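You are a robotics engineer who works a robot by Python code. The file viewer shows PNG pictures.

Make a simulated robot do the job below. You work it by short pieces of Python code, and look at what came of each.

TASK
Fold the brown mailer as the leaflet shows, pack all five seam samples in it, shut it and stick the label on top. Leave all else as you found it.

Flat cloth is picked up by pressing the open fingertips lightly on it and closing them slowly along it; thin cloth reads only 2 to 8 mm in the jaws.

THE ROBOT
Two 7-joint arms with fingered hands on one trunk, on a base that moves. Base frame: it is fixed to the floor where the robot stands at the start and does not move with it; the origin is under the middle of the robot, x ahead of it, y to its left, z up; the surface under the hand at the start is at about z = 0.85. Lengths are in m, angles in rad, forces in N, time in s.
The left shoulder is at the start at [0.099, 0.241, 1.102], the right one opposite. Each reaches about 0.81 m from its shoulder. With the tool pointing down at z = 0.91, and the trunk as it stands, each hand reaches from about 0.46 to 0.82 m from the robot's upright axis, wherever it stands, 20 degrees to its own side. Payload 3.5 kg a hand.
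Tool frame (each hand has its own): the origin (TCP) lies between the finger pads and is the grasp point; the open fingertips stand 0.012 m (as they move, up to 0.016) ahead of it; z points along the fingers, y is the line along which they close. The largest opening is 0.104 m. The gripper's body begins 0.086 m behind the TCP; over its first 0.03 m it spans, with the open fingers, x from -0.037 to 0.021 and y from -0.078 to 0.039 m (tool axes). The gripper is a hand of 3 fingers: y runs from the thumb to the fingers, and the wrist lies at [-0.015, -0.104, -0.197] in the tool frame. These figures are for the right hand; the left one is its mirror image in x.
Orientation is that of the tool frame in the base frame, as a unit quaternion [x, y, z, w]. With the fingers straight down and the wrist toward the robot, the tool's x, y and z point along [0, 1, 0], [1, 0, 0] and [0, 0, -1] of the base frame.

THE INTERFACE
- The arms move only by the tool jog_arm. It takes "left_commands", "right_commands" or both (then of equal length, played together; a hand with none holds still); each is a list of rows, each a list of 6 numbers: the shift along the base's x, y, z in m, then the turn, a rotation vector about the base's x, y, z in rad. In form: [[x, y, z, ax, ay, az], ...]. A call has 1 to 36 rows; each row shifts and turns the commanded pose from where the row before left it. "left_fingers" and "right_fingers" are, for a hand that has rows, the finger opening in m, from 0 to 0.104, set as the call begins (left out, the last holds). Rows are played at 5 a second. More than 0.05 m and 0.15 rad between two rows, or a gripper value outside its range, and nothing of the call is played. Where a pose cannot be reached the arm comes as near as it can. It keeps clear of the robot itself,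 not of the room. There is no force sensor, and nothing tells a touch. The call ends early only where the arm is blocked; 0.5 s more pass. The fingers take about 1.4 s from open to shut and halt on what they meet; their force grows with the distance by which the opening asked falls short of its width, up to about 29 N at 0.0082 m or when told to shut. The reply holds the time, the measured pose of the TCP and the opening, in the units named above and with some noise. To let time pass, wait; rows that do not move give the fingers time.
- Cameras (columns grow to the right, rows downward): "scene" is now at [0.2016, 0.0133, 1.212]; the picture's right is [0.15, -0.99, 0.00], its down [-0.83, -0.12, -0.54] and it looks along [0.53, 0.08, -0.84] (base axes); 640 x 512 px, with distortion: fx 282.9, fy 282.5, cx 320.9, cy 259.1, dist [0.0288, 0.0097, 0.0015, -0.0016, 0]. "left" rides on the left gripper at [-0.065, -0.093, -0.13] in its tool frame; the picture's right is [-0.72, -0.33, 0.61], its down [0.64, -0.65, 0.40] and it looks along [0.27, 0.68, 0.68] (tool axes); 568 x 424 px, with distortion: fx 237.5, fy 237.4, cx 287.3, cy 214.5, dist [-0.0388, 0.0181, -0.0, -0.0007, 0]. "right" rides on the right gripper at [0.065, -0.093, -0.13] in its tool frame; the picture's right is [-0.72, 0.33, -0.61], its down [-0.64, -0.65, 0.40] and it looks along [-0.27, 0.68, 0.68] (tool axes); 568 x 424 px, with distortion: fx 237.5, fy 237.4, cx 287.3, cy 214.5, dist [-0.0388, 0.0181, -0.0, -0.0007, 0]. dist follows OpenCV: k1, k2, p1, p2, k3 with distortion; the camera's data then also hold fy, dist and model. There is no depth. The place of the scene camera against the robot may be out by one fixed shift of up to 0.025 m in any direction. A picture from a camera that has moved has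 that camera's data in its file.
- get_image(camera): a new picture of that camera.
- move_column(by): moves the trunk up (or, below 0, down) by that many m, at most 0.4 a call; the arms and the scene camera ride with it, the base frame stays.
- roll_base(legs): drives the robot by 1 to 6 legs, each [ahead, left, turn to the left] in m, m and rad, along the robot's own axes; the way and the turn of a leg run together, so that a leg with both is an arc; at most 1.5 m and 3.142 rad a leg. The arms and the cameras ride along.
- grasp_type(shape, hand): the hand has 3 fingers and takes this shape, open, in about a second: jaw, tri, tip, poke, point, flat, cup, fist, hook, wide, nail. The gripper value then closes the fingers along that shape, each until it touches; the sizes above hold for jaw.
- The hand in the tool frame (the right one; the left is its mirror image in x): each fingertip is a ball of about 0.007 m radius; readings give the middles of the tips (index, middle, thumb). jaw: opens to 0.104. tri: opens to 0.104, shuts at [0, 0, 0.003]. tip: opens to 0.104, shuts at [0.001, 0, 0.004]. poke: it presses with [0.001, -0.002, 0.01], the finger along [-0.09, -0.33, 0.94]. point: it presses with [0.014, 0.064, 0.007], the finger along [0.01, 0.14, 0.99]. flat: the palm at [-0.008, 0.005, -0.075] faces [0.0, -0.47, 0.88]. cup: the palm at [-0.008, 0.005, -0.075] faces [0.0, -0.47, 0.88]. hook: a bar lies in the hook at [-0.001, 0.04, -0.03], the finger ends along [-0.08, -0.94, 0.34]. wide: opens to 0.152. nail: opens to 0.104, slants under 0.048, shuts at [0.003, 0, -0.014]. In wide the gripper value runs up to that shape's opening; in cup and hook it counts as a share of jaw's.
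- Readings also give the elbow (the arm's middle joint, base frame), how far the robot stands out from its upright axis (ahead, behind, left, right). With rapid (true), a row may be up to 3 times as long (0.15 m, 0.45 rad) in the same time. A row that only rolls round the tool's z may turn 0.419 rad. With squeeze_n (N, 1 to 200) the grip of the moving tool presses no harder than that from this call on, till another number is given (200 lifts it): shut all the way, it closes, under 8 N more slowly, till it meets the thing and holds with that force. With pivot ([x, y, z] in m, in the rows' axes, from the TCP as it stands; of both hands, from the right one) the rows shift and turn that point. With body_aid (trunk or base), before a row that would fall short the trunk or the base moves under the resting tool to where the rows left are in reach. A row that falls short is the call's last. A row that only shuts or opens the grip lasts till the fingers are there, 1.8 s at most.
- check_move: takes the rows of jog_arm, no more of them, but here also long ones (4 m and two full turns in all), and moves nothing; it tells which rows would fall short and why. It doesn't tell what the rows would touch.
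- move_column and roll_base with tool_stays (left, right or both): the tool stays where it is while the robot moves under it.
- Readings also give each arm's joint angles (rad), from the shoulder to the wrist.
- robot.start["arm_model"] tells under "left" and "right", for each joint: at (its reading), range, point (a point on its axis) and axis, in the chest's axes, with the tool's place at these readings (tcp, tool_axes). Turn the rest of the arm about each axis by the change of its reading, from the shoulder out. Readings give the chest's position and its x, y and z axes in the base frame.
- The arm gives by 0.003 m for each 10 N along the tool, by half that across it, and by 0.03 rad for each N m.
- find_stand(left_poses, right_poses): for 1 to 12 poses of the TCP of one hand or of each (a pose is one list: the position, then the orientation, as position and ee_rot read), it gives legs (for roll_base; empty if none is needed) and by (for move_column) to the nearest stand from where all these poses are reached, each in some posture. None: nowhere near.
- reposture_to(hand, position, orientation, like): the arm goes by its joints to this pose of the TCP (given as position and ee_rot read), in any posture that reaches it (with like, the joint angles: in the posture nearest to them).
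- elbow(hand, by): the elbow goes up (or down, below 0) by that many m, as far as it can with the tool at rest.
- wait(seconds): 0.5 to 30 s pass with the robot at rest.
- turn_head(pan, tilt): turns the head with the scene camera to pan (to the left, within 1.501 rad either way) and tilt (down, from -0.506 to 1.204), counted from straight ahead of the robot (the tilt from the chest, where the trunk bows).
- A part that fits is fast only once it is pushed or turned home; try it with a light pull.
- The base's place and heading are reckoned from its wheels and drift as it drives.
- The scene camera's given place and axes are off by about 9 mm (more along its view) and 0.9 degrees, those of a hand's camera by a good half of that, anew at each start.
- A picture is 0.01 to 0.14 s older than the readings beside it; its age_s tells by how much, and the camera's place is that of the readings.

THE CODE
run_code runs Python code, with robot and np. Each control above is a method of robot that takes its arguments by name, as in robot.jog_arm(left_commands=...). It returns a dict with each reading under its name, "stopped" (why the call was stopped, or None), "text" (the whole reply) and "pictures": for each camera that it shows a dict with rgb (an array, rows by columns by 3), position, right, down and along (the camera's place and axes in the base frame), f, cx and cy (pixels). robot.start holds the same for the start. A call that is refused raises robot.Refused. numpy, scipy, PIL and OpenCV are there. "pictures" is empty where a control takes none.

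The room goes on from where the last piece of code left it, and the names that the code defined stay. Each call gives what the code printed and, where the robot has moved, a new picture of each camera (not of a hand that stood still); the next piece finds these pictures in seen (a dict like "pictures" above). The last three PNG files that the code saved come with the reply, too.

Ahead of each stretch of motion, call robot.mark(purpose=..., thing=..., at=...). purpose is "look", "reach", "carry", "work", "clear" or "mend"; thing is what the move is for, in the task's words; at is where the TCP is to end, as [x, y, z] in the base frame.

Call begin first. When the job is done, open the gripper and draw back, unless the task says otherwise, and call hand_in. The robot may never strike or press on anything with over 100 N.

Request:
begin()

```text
The code runs in /workdir/runs/start0.
clock: 0.0
left_position: [0.3963, 0.3136, 1.0242]
left_ee_rot: [0.707, 0.707, 0.0, 0.0]
left_width: 0.1033
left_shape: jaw
left_fingertips: [[-0.0066, 0.0582, 0.003], [0.0108, 0.0592, 0.0039], [-0.0005, -0.059, 0.0023]]
left_joint angles: [0.983, 1.11, -0.007, 2.478, 1.365, -1.998, 0.892]
left_elbow: [0.2117, 0.512, 1.0251]
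right_position: [0.5609, -0.1463, 1.0324]
right_ee_rot: [0.707, 0.707, 0.0, 0.0]
right_width: 0.104
right_shape: jaw
right_fingertips: [[0.0063, 0.058, 0.0034], [-0.0114, 0.0599, 0.0048], [0.0006, -0.0596, 0.002]]
right_joint angles: [1.508, 0.443, -0.74, 1.89, 0.812, -2.011, 0.906]
right_elbow: [0.3741, -0.3521, 1.0428]
trunk travel left (down, up): [-0.2, 0.554]
robot x, y, heading: [-0.0007, 0.0015, 0.0]
stands out: [0.636, 0.24, 0.587, 0.425]
chest position: [0.0798, -0.0004, 1.1051]
chest axes: [[0.9752, 0.0, -0.2213], [0.0, 1.0, 0.0], [0.2213, 0.0, 0.9752]]
head pan, tilt: [0.148, 1.002]
at 0 s; pictures: scene, right, left
```

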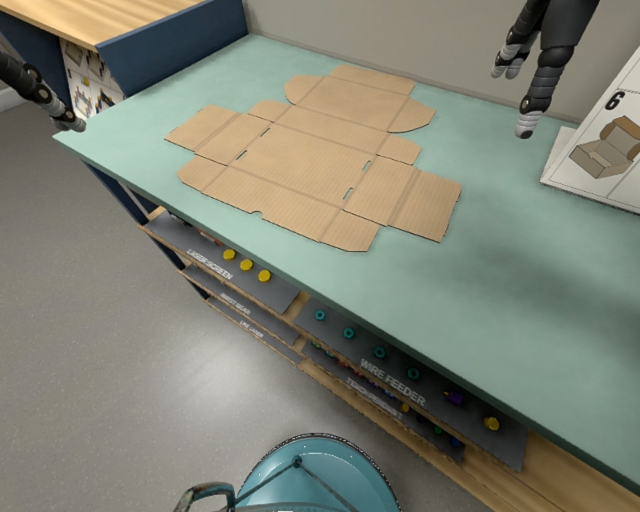

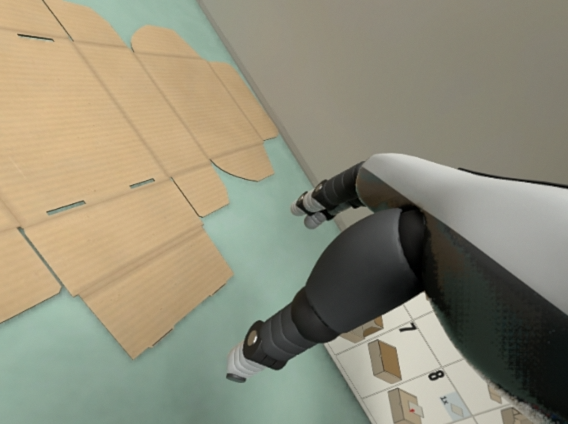

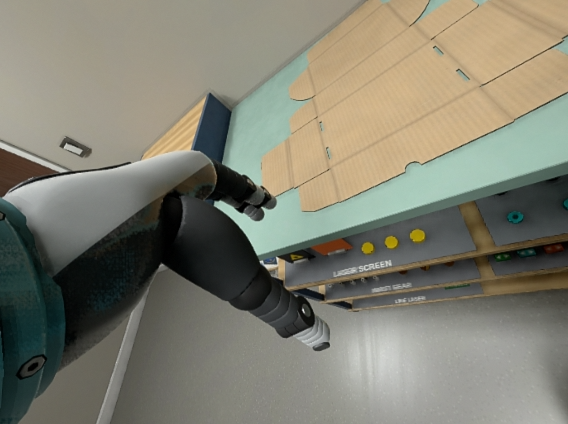

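```python
import numpy as np, cv2, json
from PIL import Image
s=robot.start
print(s.keys())
print(s['text'])
print(s['arm_model'])
for k,v in s['pictures'].items():
    print(k,{a:(b if a!='rgb' else b.shape) for a,b in v.items()})
Image.fromarray(s['pictures']['scene']['rgb']).resize((1600,1280),Image.LANCZOS).save('a.png')
print([m for m in dir(robot) if not m.startswith('_')])
```

```text
dict_keys(['stopped', 'text', 'clock', 'left_position', 'left_ee_rot', 'left_width', 'left_shape', 'left_fingertips', 'left_joint angles', 'left_elbow', 'right_position', 'right_ee_rot', 'right_width', 'right_shape', 'right_fingertips', 'right_joint angles', 'right_elbow', 'trunk travel left (down, up)', 'robot x, y, heading', 'stands out', 'chest position', 'chest axes', 'head pan, tilt', 'pictures', 'arm_model'])
clock: 0.0
left_position: [0.3963, 0.3136, 1.0242]
left_ee_rot: [0.707, 0.707, 0.0, 0.0]
left_width: 0.1033
left_shape: jaw
left_fingertips: [[-0.0066, 0.0582, 0.003], [0.0108, 0.0592, 0.0039], [-0.0005, -0.059, 0.0023]]
left_joint angles: [0.983, 1.11, -0.007, 2.478, 1.365, -1.998, 0.892]
left_elbow: [0.2117, 0.512, 1.0251]
right_position: [0.5609, -0.1463, 1.0324]
right_ee_rot: [0.707, 0.707, 0.0, 0.0]
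right_width: 0.104
right_shape: jaw
right_fingertips: [[0.0063, 0.058, 0.0034], [-0.0114, 0.0599, 0.0048], [0.0006, -0.0596, 0.002]]
right_joint angles: [1.508, 0.443, -0.74, 1.89, 0.812, -2.011, 0.906]
right_elbow: [0.3741, -0.3521, 1.0428]
trunk travel left (down, up): [-0.2, 0.554]
robot x, y, heading: [-0.0007, 0.0015, 0.0]
stands out: [0.636, 0.24, 0.587, 0.425]
chest position: [0.0798, -0.0004, 1.1051]
chest axes: [[0.9752, 0.0, -0.2213], [0.0, 1.0, 0.0], [0.2213, 0.0, 0.9752]]
head pan, tilt: [0.148, 1.002]
{'left': {'at': [0.98314, 1.10951, -0.00646, 2.47889, 1.36397, -1.99893, 0.89151], 'range': [[-1.15192, 2.96706], [-0.40143, 2.56563], [-2.56563, 2.56563], [0.03491, 2.51327], [-2.86234, 2.86234], [-2.00713, 2.00713], [-3.00197, 3.00197]], 'point': [[0.02, 0.1735, 0.0], [0.02, 0.2405, 0.0], [0.0535, 0.3215, -0.0223], [0.1478, 0.5105, -0.0506], [0.1716, 0.4632, 0.0266], [0.1815, 0.3293, 0.16], [0.2235, 0.3293, 0.1245]], 'axis': [[0.0, -1.0, 0.0], [0.5544, 0.0, 0.8322], [-0.3704, -0.8955, 0.2468], [0.7417, -0.4451, -0.5018], [-0.052, 0.7077, -0.7046], [-0.5022, -0.6284, -0.5941], [-0.7637, 0.0001, 0.6456]], 'slides': [False, False, False, False, False, False, False], 'tcp': [0.327, 0.3141, -0.0093], 'tool_axes': [[0.0, 1.0, -0.0001], [0.9752, 0.0001, 0.2214], [0.2214, -0.0001, -0.9752]]}, 'right': {'at': [1.50814, 0.44419, -0.7395, 1.88967, 0.8121, -2.00992, 0.90565], 'range': [[-1.15192, 2.96706], [-0.40143, 2.56563], [-2.56563, 2.56563], [0.03491, 2.51327], [-2.86234, 2.86234], [-2.00713, 2.00713], [-3.00197, 3.00197]], 'point': [[0.02, -0.1735, 0.0], [0.02, -0.2405, 0.0], [0.1015, -0.2794, -0.0051], [0.3014, -0.3526, 0.0036], [0.3322, -0.2954, 0.071], [0.339, -0.1605, 0.2036], [0.381, -0.1605, 0.1681]], 'axis': [[0.0, -1.0, 0.0], [-0.0626, 0.0, -0.998], [0.9012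, -0.4297, -0.0565], [-0.2747, -0.6672, 0.6924], [0.0359, 0.7125, 0.7007], [0.5083, -0.6167, 0.6011], [0.7635, -0.0001, -0.6458]], 'slides': [False, False, False, False, False, False, False], 'tcp': [0.4845, -0.1455, 0.0344], 'tool_axes': [[-0.0003, 1.0, -0.0006], [0.9752, 0.0005, 0.2211], [0.2211, -0.0005, -0.9752]]}}
scene {'position': array([0.2016, 0.0133, 1.212 ]), 'right': array([ 0.1484, -0.9889,  0.    ]), 'down': array([-0.833, -0.125, -0.539]), 'along': array([ 0.533 ,  0.08  , -0.8423]), 'f': 282.9, 'cx': 320.9, 'cy': 259.1, 'fy': 282.5, 'dist': array([ 0.0288,  0.0097,  0.0015, -0.0016,  0.    ]), 'model': 'radial', 'age_s': 0.015, 'rgb': (512, 640, 3)}
right {'position': array([ 0.4667, -0.0803,  1.1617]), 'right': array([ 0.3278, -0.7182,  0.6138]), 'down': array([-0.6512, -0.6424, -0.4039]), 'along': array([ 0.6845, -0.2674, -0.6783]), 'f': 237.5, 'cx': 287.3, 'cy': 214.5, 'fy': 237.4, 'dist': array([-0.0388,  0.0181, -0.    , -0.0007,  0.    ]), 'model': 'radial', 'age_s': 0.036, 'rgb': (424, 568, 3)}
left {'position': array([0.302, 0.249, 1.155]), 'right': array([-0.3257, -0.719 , -0.6139]), 'down': array([-0.6525,  0.6409, -0.4044]), 'along': array([ 0.6842,  0.2688, -0.6779]), 'f': 237.5, 'cx': 287.3, 'cy': 214.5, 'fy': 237.4, 'dist': array([-0.0388,  0.0181, -0.    , -0.0007,  0.    ]), 'model': 'radial', 'age_s': 0.016, 'rgb': (424, 568, 3)}
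['Refused', 'start']
at 0 s; pictures: a.png
```

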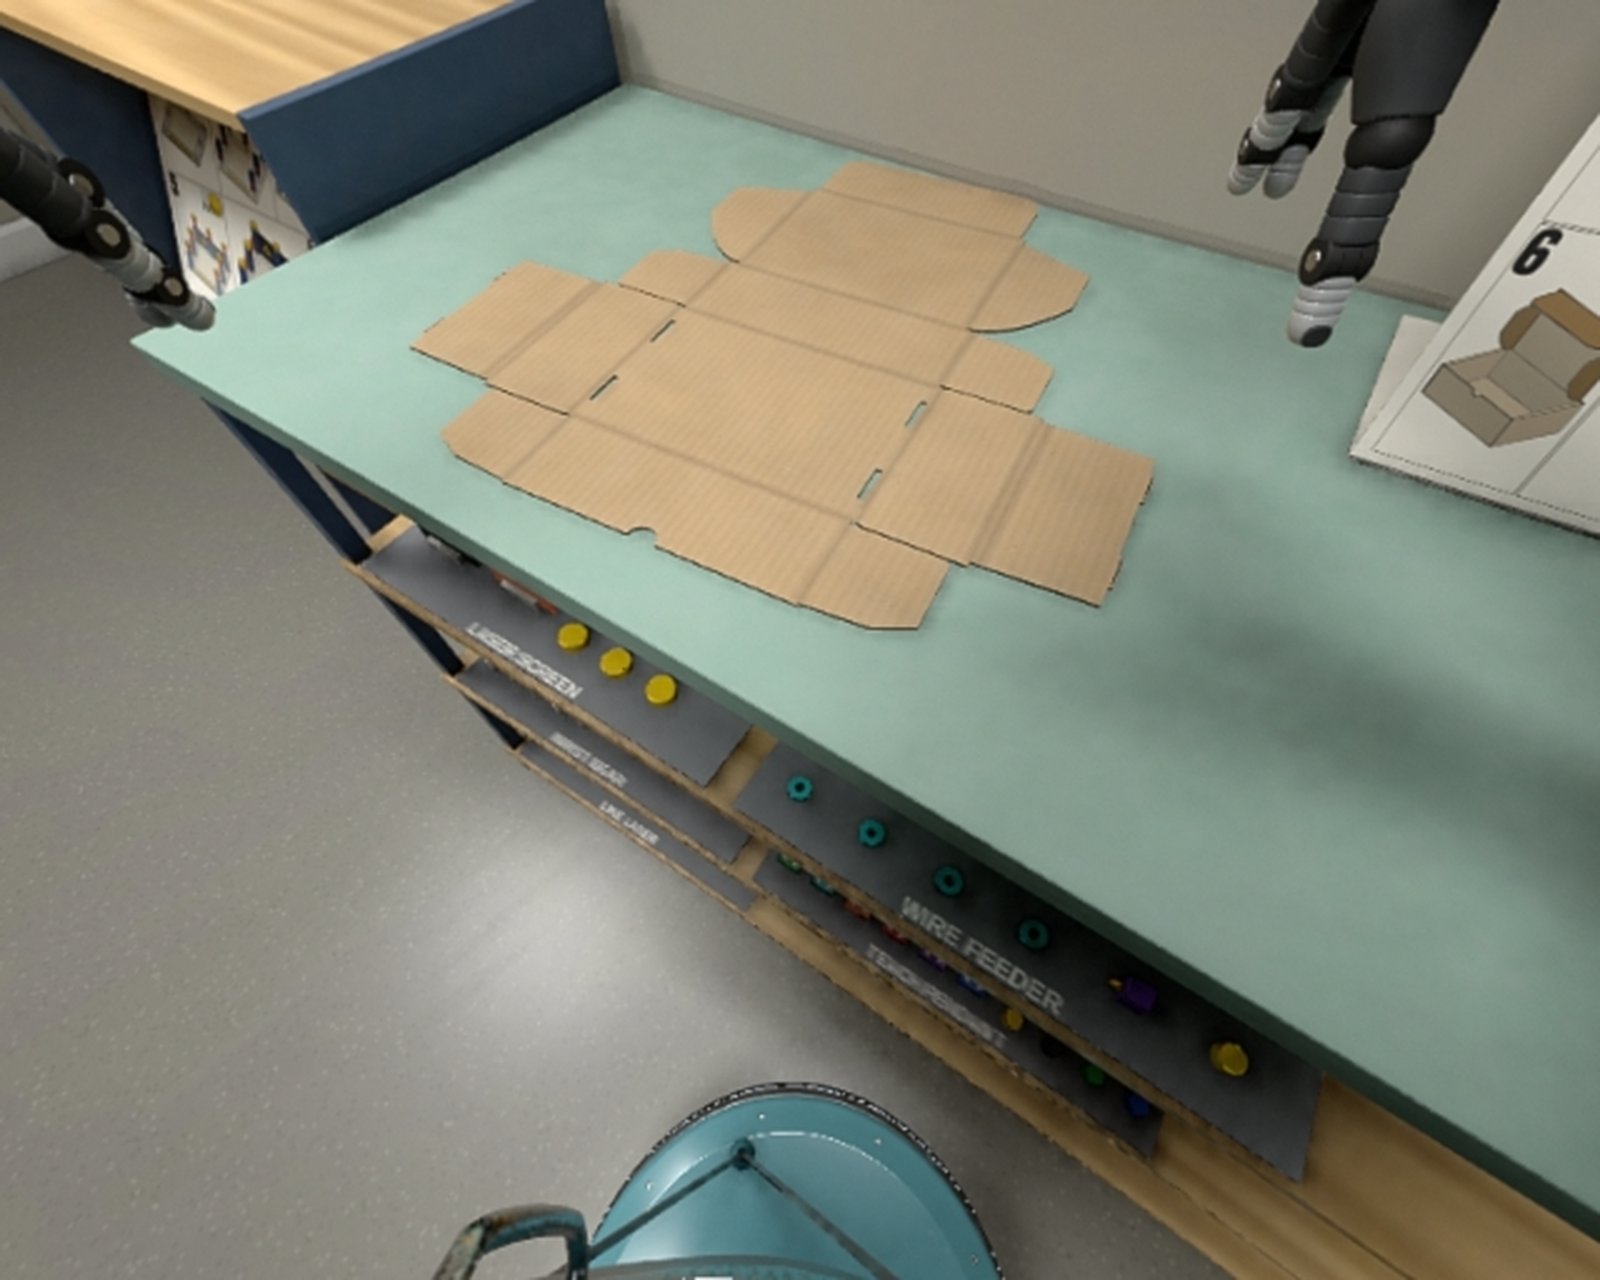

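```python
P0=s['pictures']
robot.mark(purpose="look", thing="leaflet, seam samples and label", at=[0.561,-0.146,1.032])
r=robot.turn_head(pan=-0.75, tilt=0.6)
print(r['text'])
p=robot.get_image(camera='scene')
print(p.keys())
P1=p['pictures']['scene']
Image.fromarray(P1['rgb']).resize((1600,1280),Image.LANCZOS).save('a.png')
```

```text
clock: 1.6
left_position: [0.3963, 0.3136, 1.0242]
left_ee_rot: [0.707, 0.707, 0.0, 0.0]
left_width: 0.1033
left_shape: jaw
left_fingertips: [[-0.0066, 0.0582, 0.003], [0.0108, 0.0592, 0.0039], [-0.0005, -0.059, 0.0023]]
left_joint angles: [0.983, 1.11, -0.007, 2.478, 1.365, -1.998, 0.892]
left_elbow: [0.2117, 0.512, 1.0251]
right_position: [0.5609, -0.1463, 1.0324]
right_ee_rot: [0.707, 0.707, 0.0, 0.0]
right_width: 0.104
right_shape: jaw
right_fingertips: [[0.0063, 0.058, 0.0034], [-0.0114, 0.0599, 0.0048], [0.0006, -0.0596, 0.002]]
right_joint angles: [1.508, 0.443, -0.74, 1.89, 0.812, -2.011, 0.906]
right_elbow: [0.3741, -0.3521, 1.0428]
trunk travel left (down, up): [-0.2, 0.554]
robot x, y, heading: [-0.0007, 0.0015, 0.0]
stands out: [0.636, 0.24, 0.587, 0.425]
chest position: [0.0798, -0.0004, 1.1051]
chest axes: [[0.9752, 0.0, -0.2213], [0.0, 1.0, 0.0], [0.2213, 0.0, 0.9752]]
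head pan, tilt: [-0.75, 0.6]
dict_keys(['stopped', 'text', 'taken', 'pictures'])
at 2 s; pictures: scene, a.png
```

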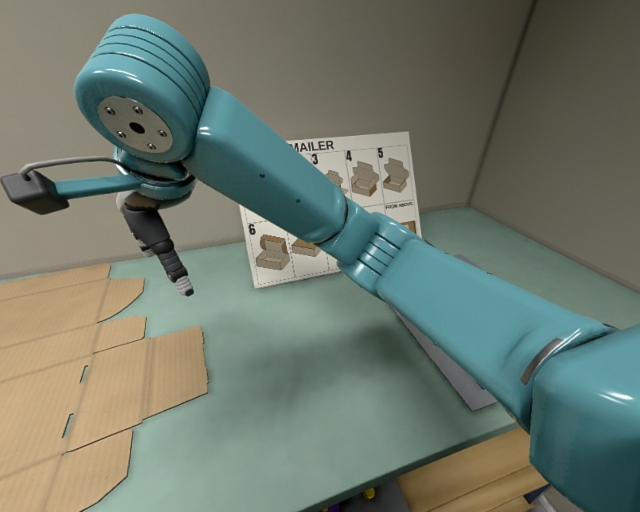

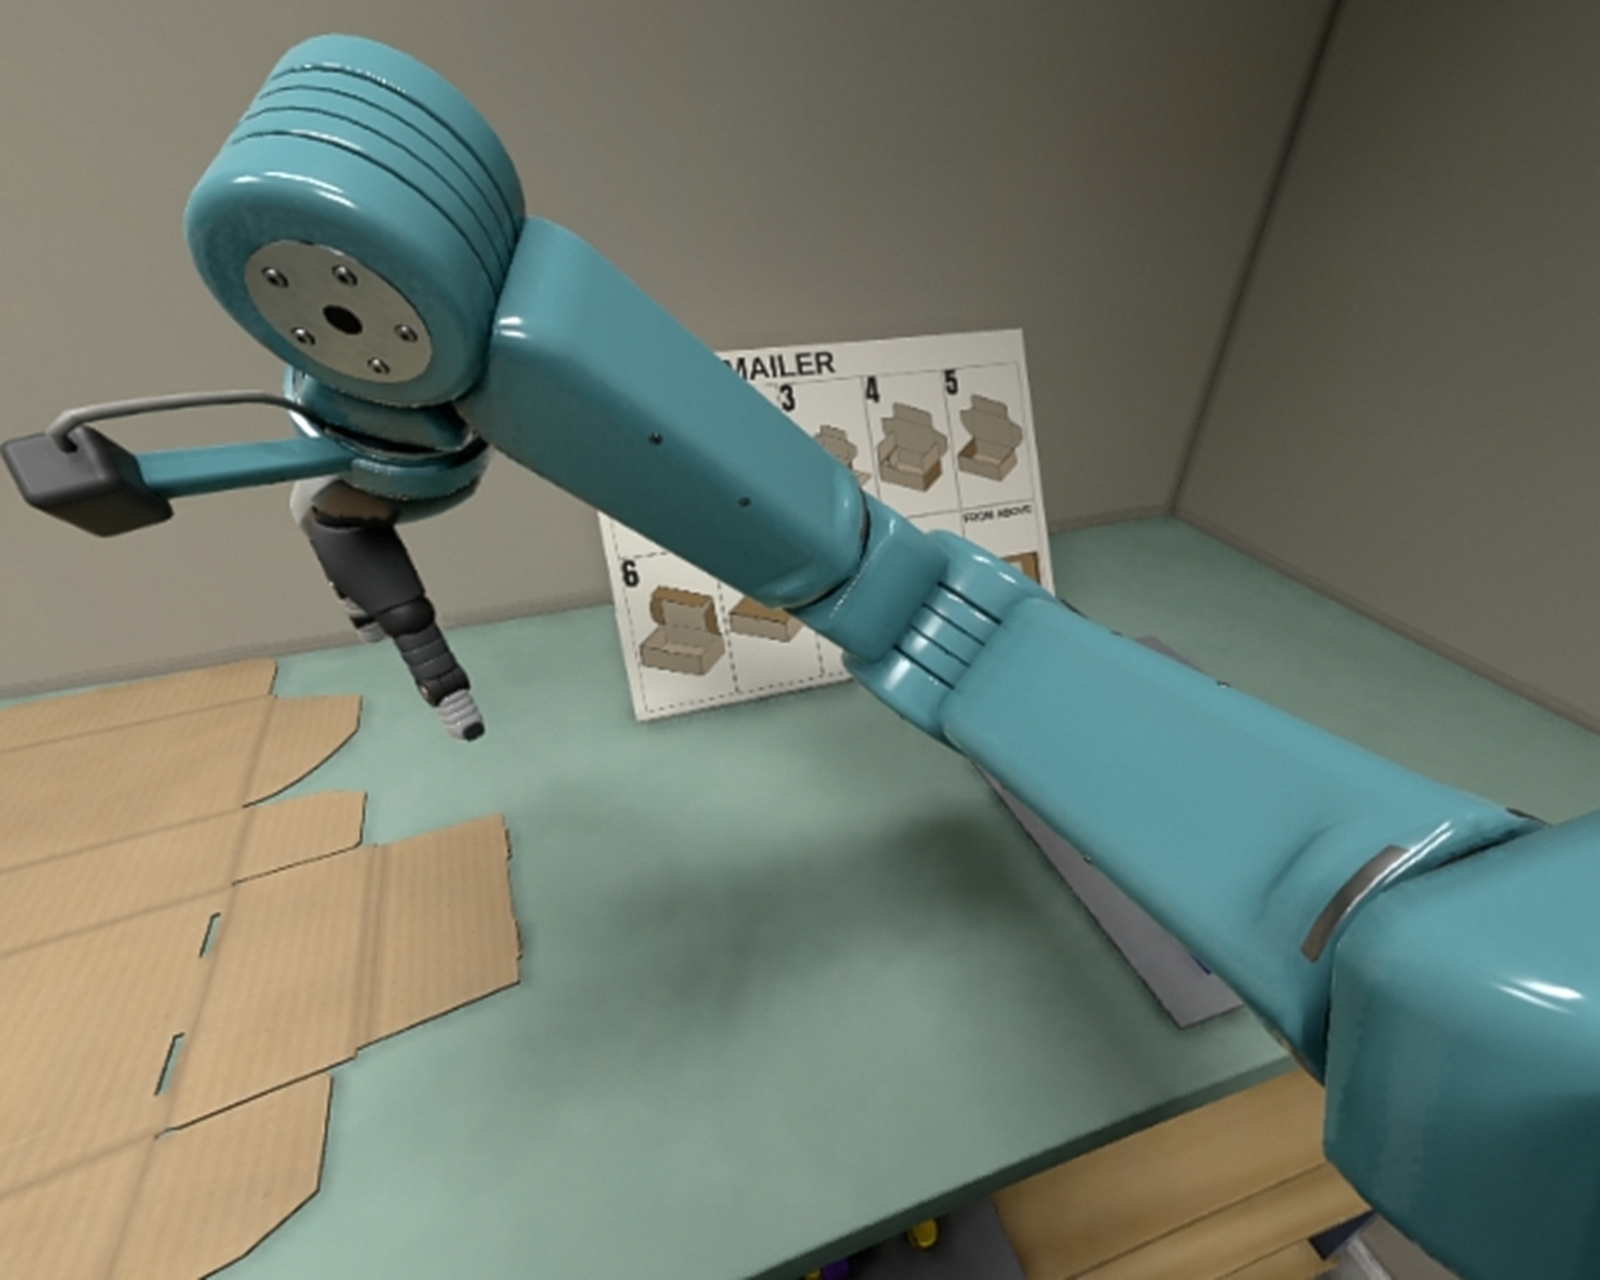

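```python
from scipy.spatial.transform import Rotation as Rot
def Kof(c): return np.array([[c['f'],0,c['cx']],[0,c.get('fy',c['f']),c['cy']],[0,0,1.]])
def Rof(c):
    R=np.array([c['right'],c['down'],c['along']],float)
    u,_,vt=np.linalg.svd(R); return u@vt
def ray(c,uv):
    uv=np.array(uv,float).reshape(-1,1,2)
    n=cv2.undistortPoints(uv,Kof(c),np.array(c['dist'],float)).reshape(-1,2)
    d=np.c_[n,np.ones(len(n))]@Rof(c)
    return d/np.linalg.norm(d,axis=1,keepdims=True)
def onz(c,uv,z):
    d=ray(c,uv); o=np.array(c['position'])
    return o+d*((z-o[2])/d[:,2])[:,None]
def proj(c,P):
    P=np.array(P,float).reshape(-1,3)
    Q=(P-np.array(c['position']))@Rof(c).T
    x=Q[:,0]/Q[:,2]; y=Q[:,1]/Q[:,2]
    k1,k2,p1,p2,k3=c['dist']; r2=x*x+y*y
    f=1+k1*r2+k2*r2**2+k3*r2**3
    xd=x*f+2*p1*x*y+p2*(r2+2*x*x); yd=y*f+p1*(r2+2*y*y)+2*p2*x*y
    uv=np.c_[c['f']*xd+c['cx'],c.get('fy',c['f'])*yd+c['cy']]
    uv[(Q[:,2]<=0.005)|(r2>4)]=-1e4
    return uv
def topview(c,z,x0,x1,y0,y1,res=0.001):
    xs=np.arange(x1,x0,-res); ys=np.arange(y1,y0,-res)
    X,Y=np.meshgrid(xs,ys,indexing='ij')
    uv=proj(c,np.c_[X.ravel(),Y.ravel(),np.full(X.size,z)]).astype(np.float32)
    return cv2.remap(c['rgb'],uv[:,0].reshape(X.shape),uv[:,1].reshape(X.shape),cv2.INTER_CUBIC)
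def save(a,n='a.png',k=1):
    im=Image.fromarray(np.ascontiguousarray(a))
    if k!=1: im=im.resize((int(im.width*k),int(im.height*k)),Image.LANCZOS)
    im.save(n)
def tri(obs):
    A=np.zeros((3,3));b=np.zeros(3)
    for c,uv in obs:
        d=ray(c,uv)[0]; M=np.eye(3)-np.outer(d,d); A+=M; b+=M@np.array(c['position'])
    X=np.linalg.solve(A,b)
    return X,[np.round(proj(c,X)[0]-uv,1).tolist() for c,uv in obs]
np.set_printoptions(precision=4,suppress=True,linewidth=160)
ims=[topview(c,0.85,0.1,1.0,-0.6,0.7,0.0015) for c in (P0['scene'],P1,P0['left'],P0['right'])]
save(np.vstack([np.hstack(ims[:2]),np.hstack(ims[2:])]))
save(P0['right']['rgb'],'b.png',2.5)
save(P0['left']['rgb'],'c.png',2.5)
```

```text
at 2 s; pictures: a.png, b.png, c.png
```

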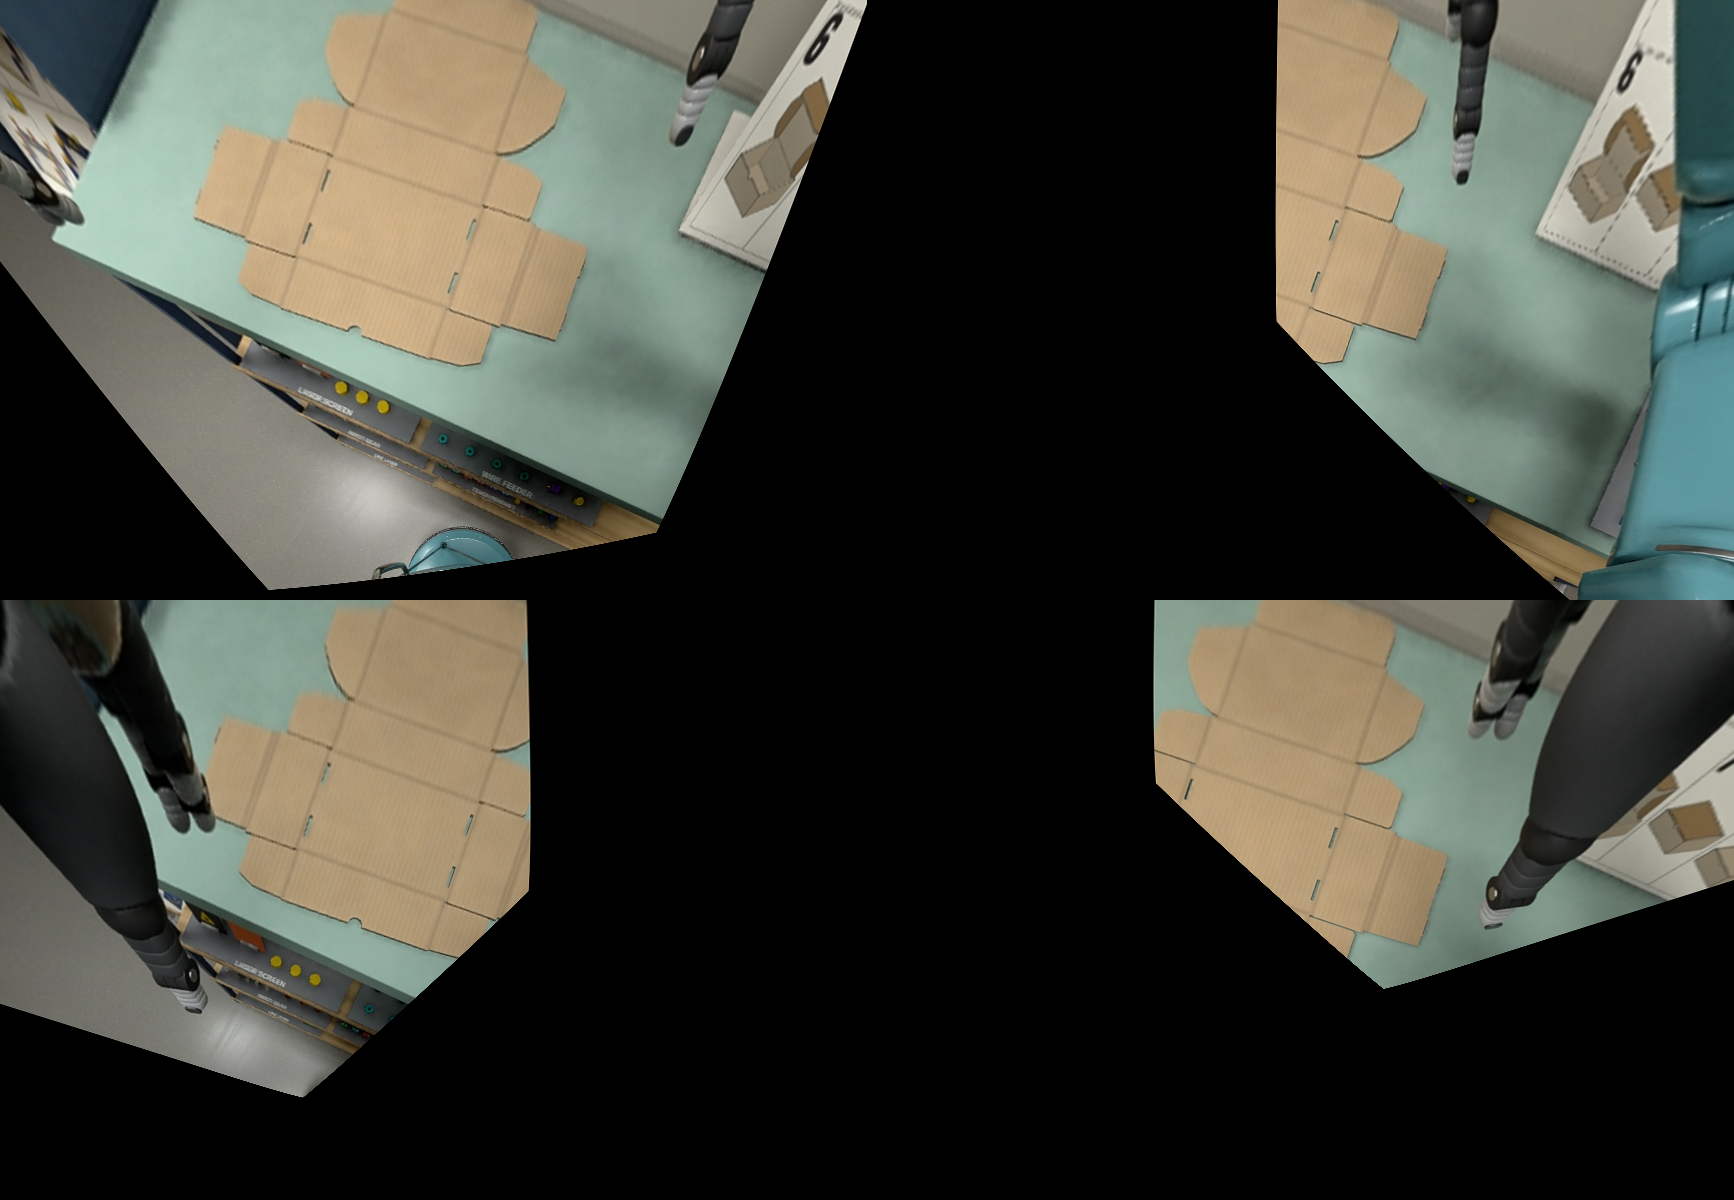

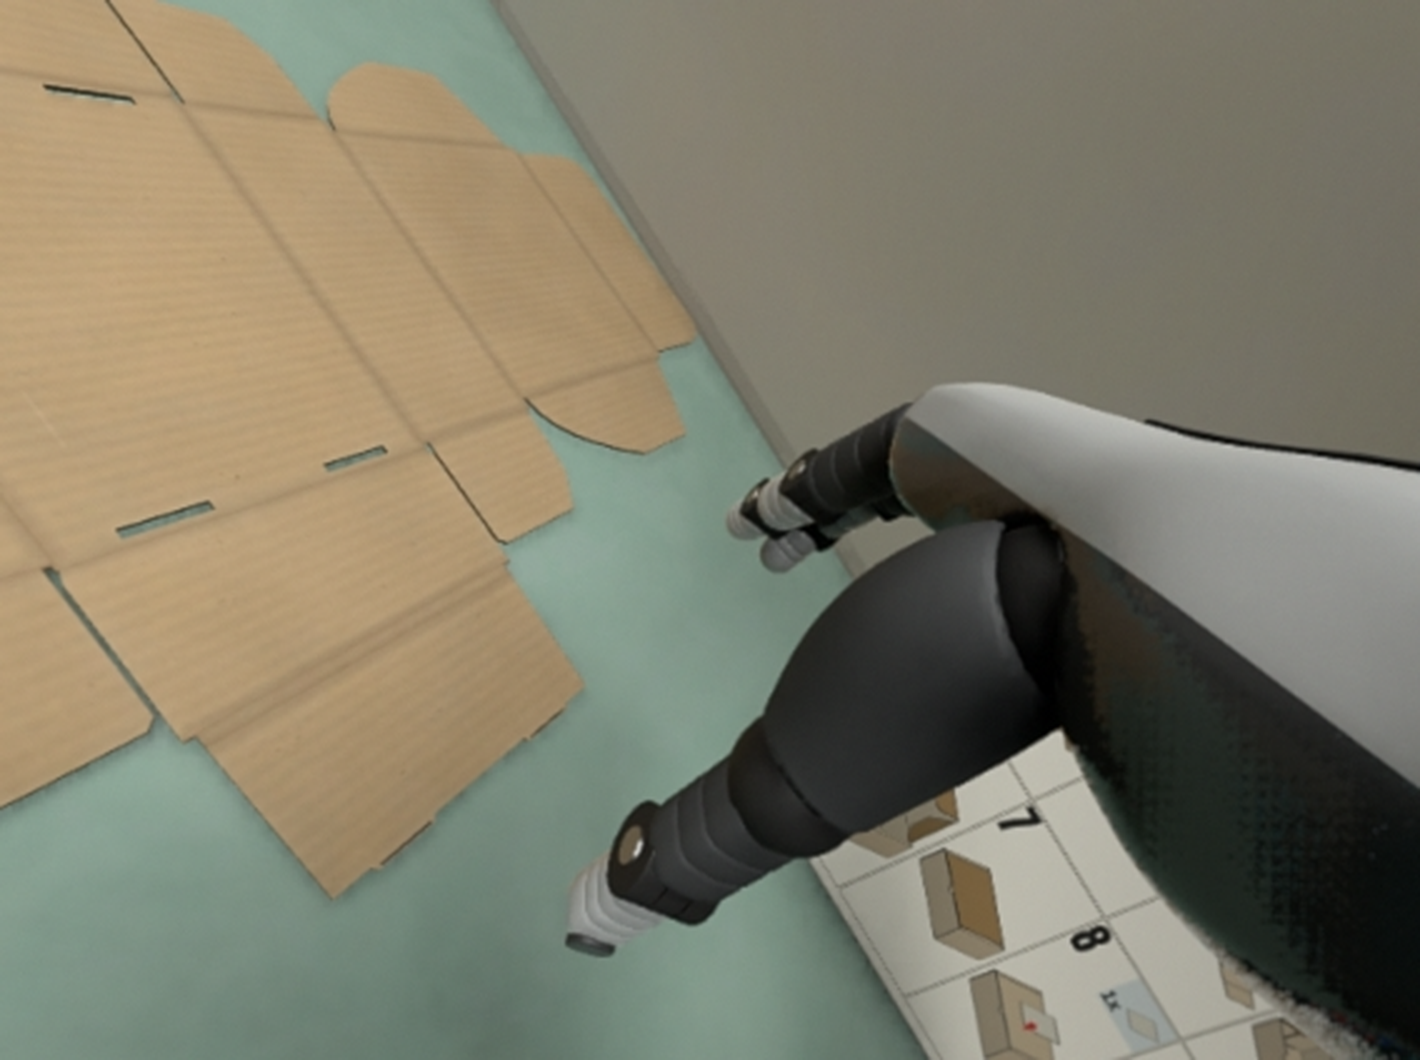

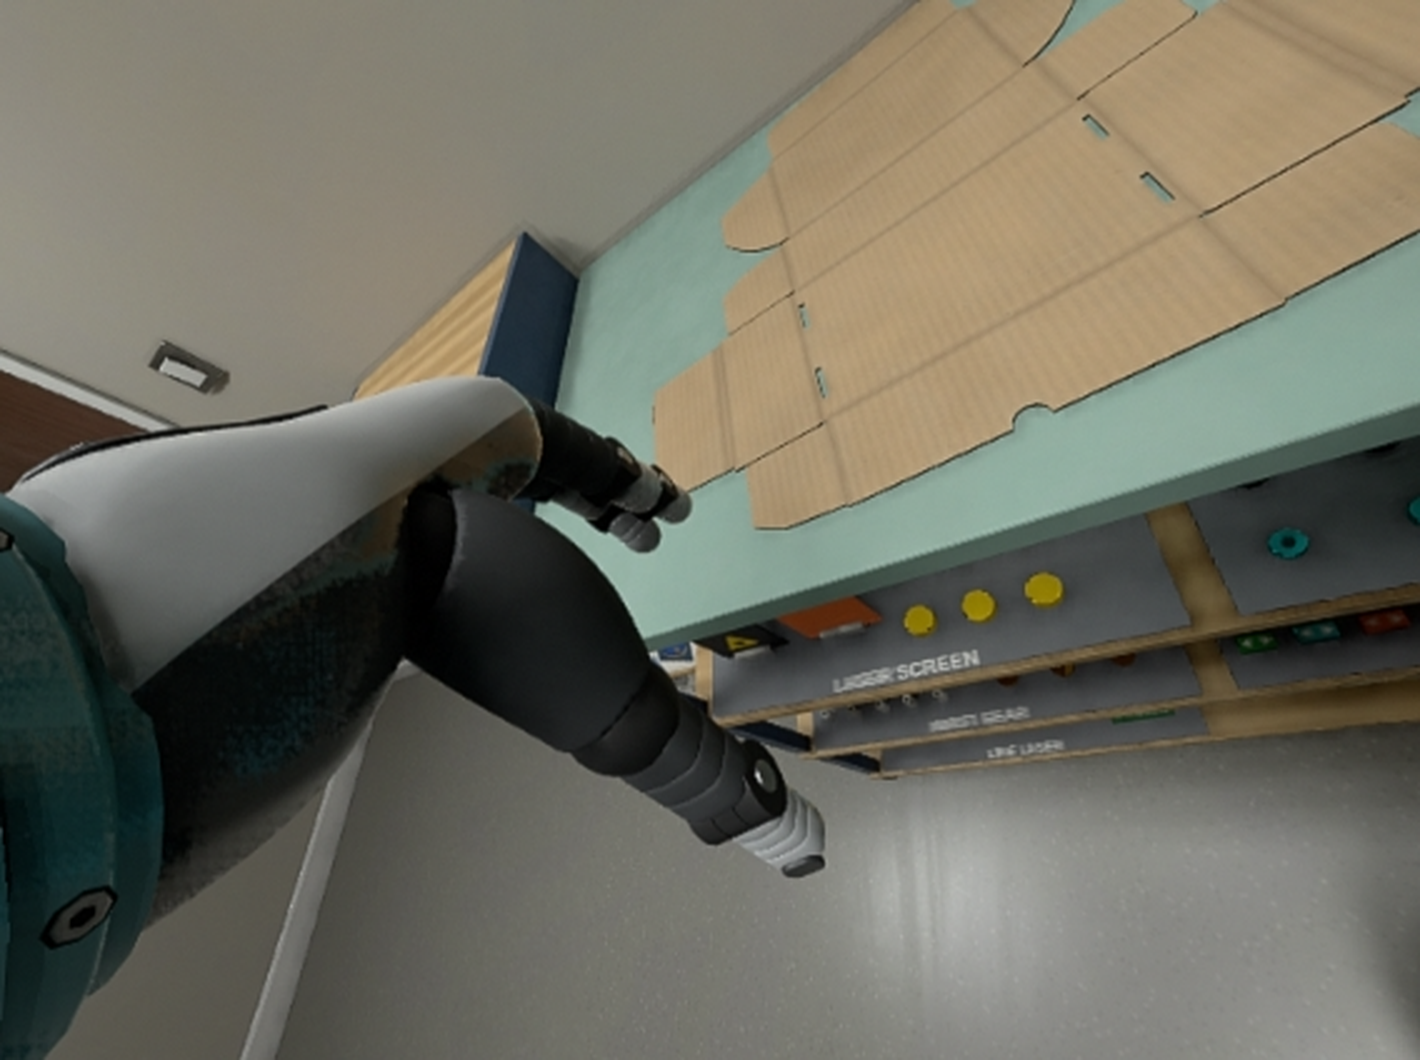

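```python
AM=s['arm_model']
def fk(side,q,chest=None,full=False):
    m=AM[side]; R=np.eye(3); t=np.zeros(3); pts=[]; axs=[]
    for i in range(7):
        a=np.array(m['axis'][i]); a=a/np.linalg.norm(a); p=np.array(m['point'][i])
        pts.append(R@p+t); axs.append(R@a)
        Ri=Rot.from_rotvec(a*(q[i]-m['at'][i])).as_matrix()
        t=t+R@(p-Ri@p); R=R@Ri
    P=R@np.array(m['tcp'])+t; T=R@np.array(m['tool_axes']).T
    pts=np.array(pts); axs=np.array(axs)
    if chest is not None:
        cp,cR=chest; P=cR@P+cp; T=cR@T; pts=pts@cR.T+cp; axs=axs@cR.T
    return (P,T,pts,axs) if full else (P,T)
def chest_of(r): return (np.array(r['chest position']),np.array(r['chest axes']).T)
ch=chest_of(s)
for sd in('left','right'):
    P,T,pts,axs=fk(sd,s[sd+'_joint angles'],ch,True)
    print(P,T,pts,sep='\n')
    print('in tool',(pts-P)@T, axs@T,sep='\n')
def crop(c,x0,y0,x1,y1,k,n='a.png',grid=20,pts=None):
    a=cv2.resize(c['rgb'][y0:y1,x0:x1],None,fx=k,fy=k,interpolation=cv2.INTER_CUBIC)
    if grid:
        for x in range((x0//grid+1)*grid,x1,grid):
            X=int((x-x0+.5)*k); cv2.line(a,(X,0),(X,8),(255,0,0),1); cv2.putText(a,str(x),(X-12,22),0,0.45,(255,0,0),1)
        for y in range((y0//grid+1)*grid,y1,grid):
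            Y=int((y-y0+.5)*k); cv2.line(a,(0,Y),(8,Y),(255,0,0),1); cv2.putText(a,str(y),(10,Y+4),0,0.45,(255,0,0),1)
    if pts is not None:
        for u,v in proj(c,pts):
            if u>-100: cv2.circle(a,(int((u-x0+.5)*k),int((v-y0+.5)*k)),3,(0,0,255),-1)
    if n: save(a,n)
    return a
crop(P0['scene'],150,50,480,270,5)
crop(P1,230,120,430,300,7,'b.png')
```

```text
[0.3966 0.3136 1.0236]
[[-0.      1.     -0.0011]
 [ 1.      0.0001 -0.0012]
 [-0.0012 -0.0011 -1.    ]]
[[0.0993 0.1731 1.1007]
 [0.0993 0.2401 1.1007]
 [0.127  0.3211 1.0715]
 [0.2126 0.5102 1.0231]
 [0.253  0.4629 1.0931]
 [0.2925 0.329  1.221 ]
 [0.3255 0.329  1.177 ]]
in tool
[[-0.1406 -0.2974 -0.0766]
 [-0.0736 -0.2974 -0.0767]
 [ 0.0075 -0.2697 -0.0477]
 [ 0.1966 -0.184   0.0004]
 [ 0.1492 -0.1437 -0.0696]
 [ 0.0152 -0.1044 -0.1973]
 [ 0.0152 -0.0713 -0.1534]]
[[-1.     -0.0001  0.0012]
 [-0.0009  0.7242 -0.6896]
 [-0.8961 -0.3067 -0.321 ]
 [-0.4439  0.6126  0.654 ]
 [ 0.7083 -0.2071  0.6748]
 [-0.6279 -0.6216  0.4684]
 [ 0.     -0.6018 -0.7986]]
[ 0.5596 -0.1455  1.0312]
[[-0.0011  0.9999 -0.0009]
 [ 1.      0.0012 -0.0011]
 [-0.0011 -0.0009 -0.9999]]
[[ 0.0993 -0.1739  1.1007]
 [ 0.0993 -0.2409  1.1007]
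 [ 0.1777 -0.2797  1.0776]
 [ 0.3746 -0.3527  1.0418]
 [ 0.4195 -0.2954  1.1007]
 [ 0.4553 -0.1604  1.2285]
 [ 0.4884 -0.1604  1.1846]]
in tool
[[-0.028  -0.4604 -0.069 ]
 [-0.095  -0.4604 -0.0689]
 [-0.1339 -0.3821 -0.0459]
 [-0.207  -0.1852 -0.0102]
 [-0.1498 -0.1403 -0.0692]
 [-0.0151 -0.1045 -0.1972]
 [-0.015  -0.0714 -0.1533]]
[[-1.     -0.0012  0.0011]
 [ 0.0014 -0.2811  0.9596]
 [-0.4293  0.8665  0.2545]
 [-0.668  -0.115  -0.7352]
 [ 0.7119  0.1893 -0.6762]
 [-0.6169  0.6285 -0.4736]
 [ 0.0001  0.6018  0.7986]]
at 2 s; pictures: a.png, b.png
```

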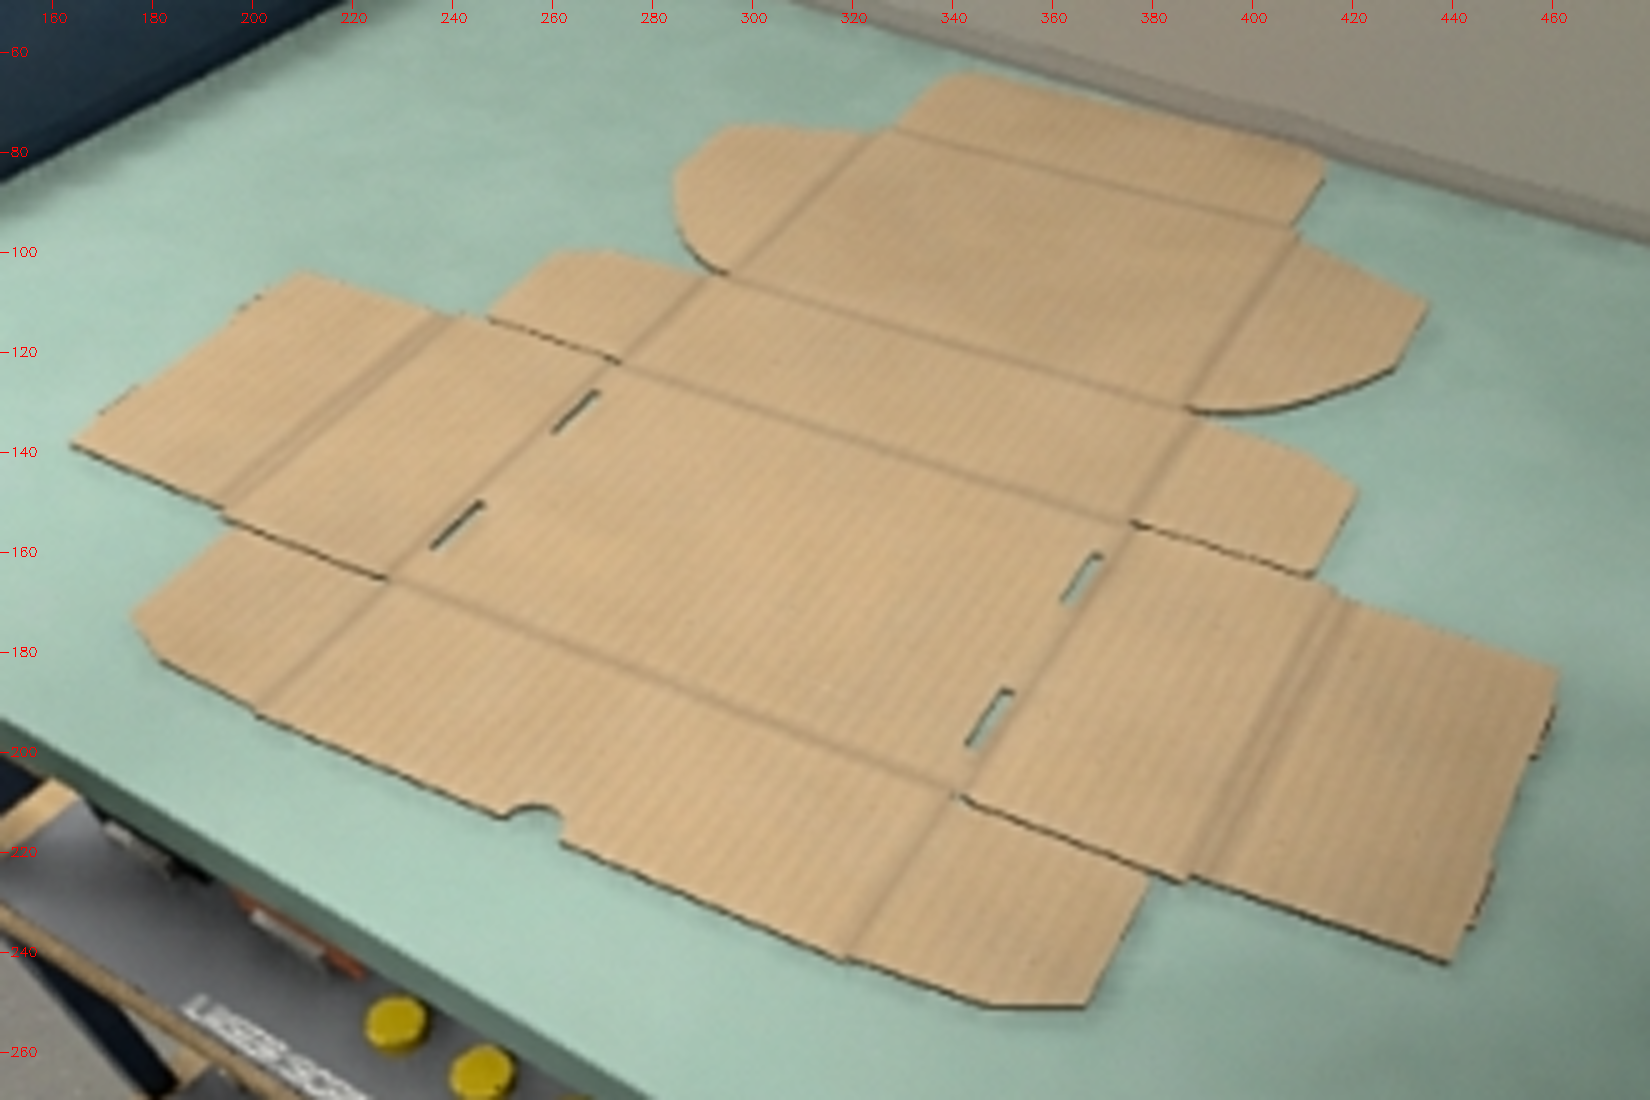

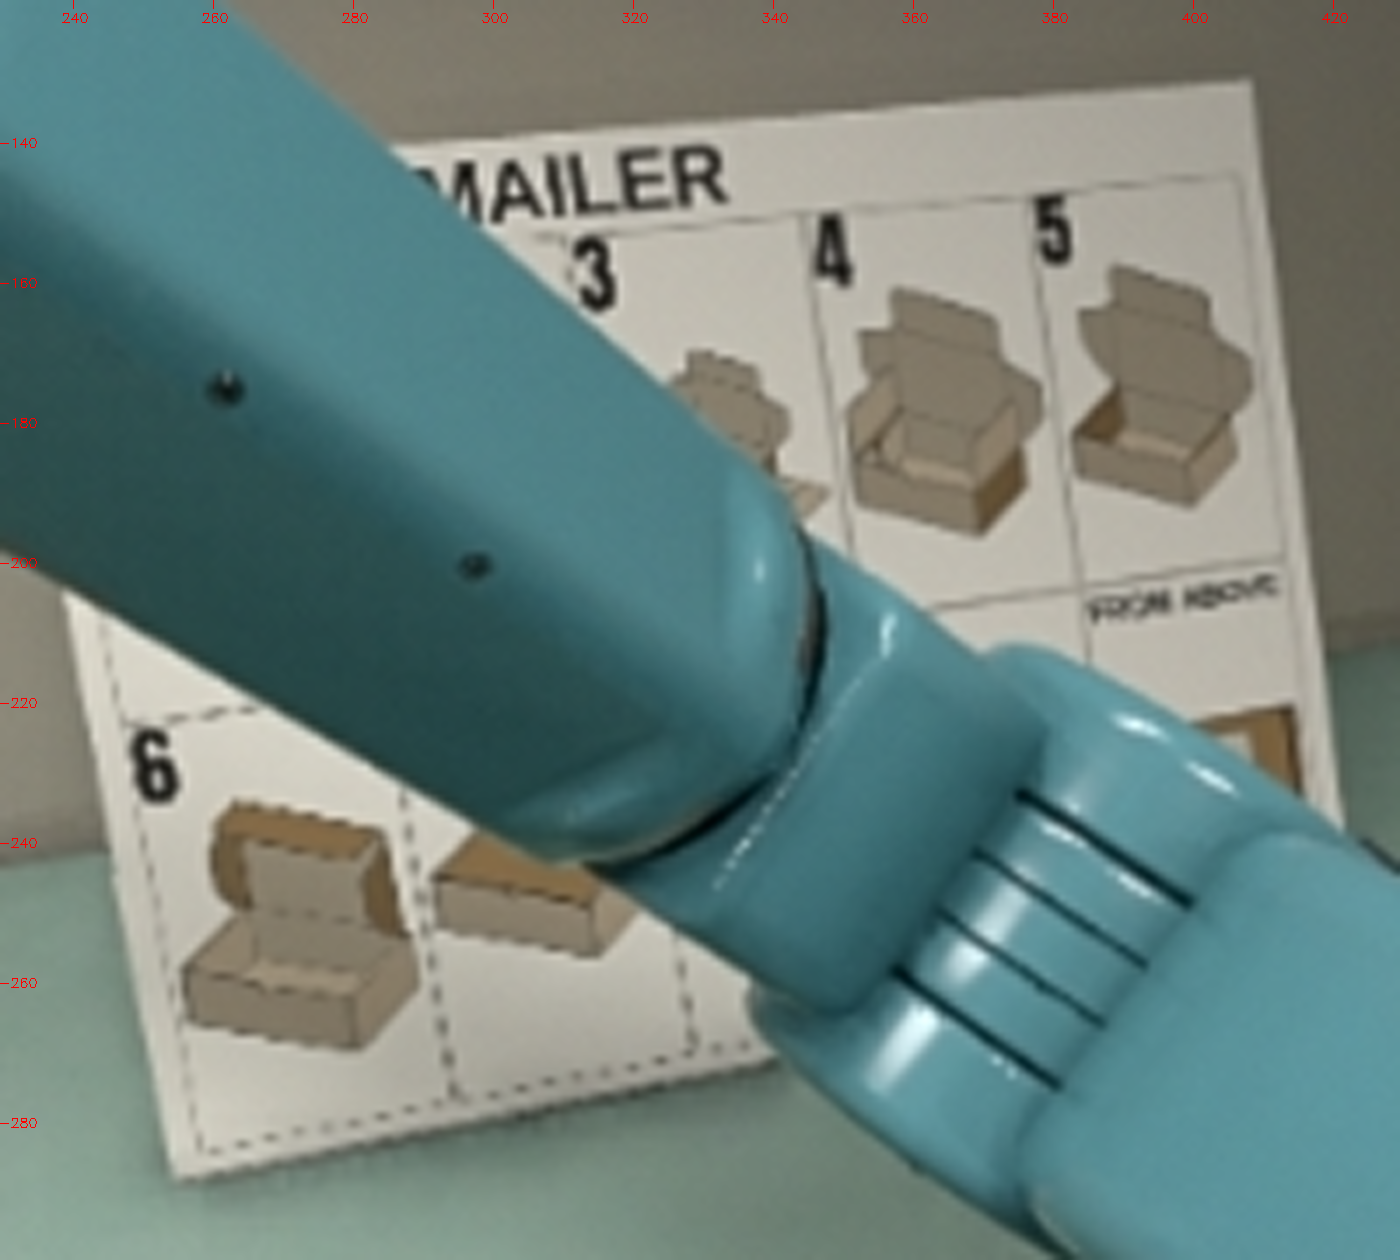

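```python
crop(P0['right'],0,0,300,200,5,'a.png')
crop(P0['right'],0,170,300,370,5,'b.png')
crop(P0['left'],250,0,568,225,5,'c.png')
```

```text
at 2 s; pictures: a.png, b.png, c.png
```

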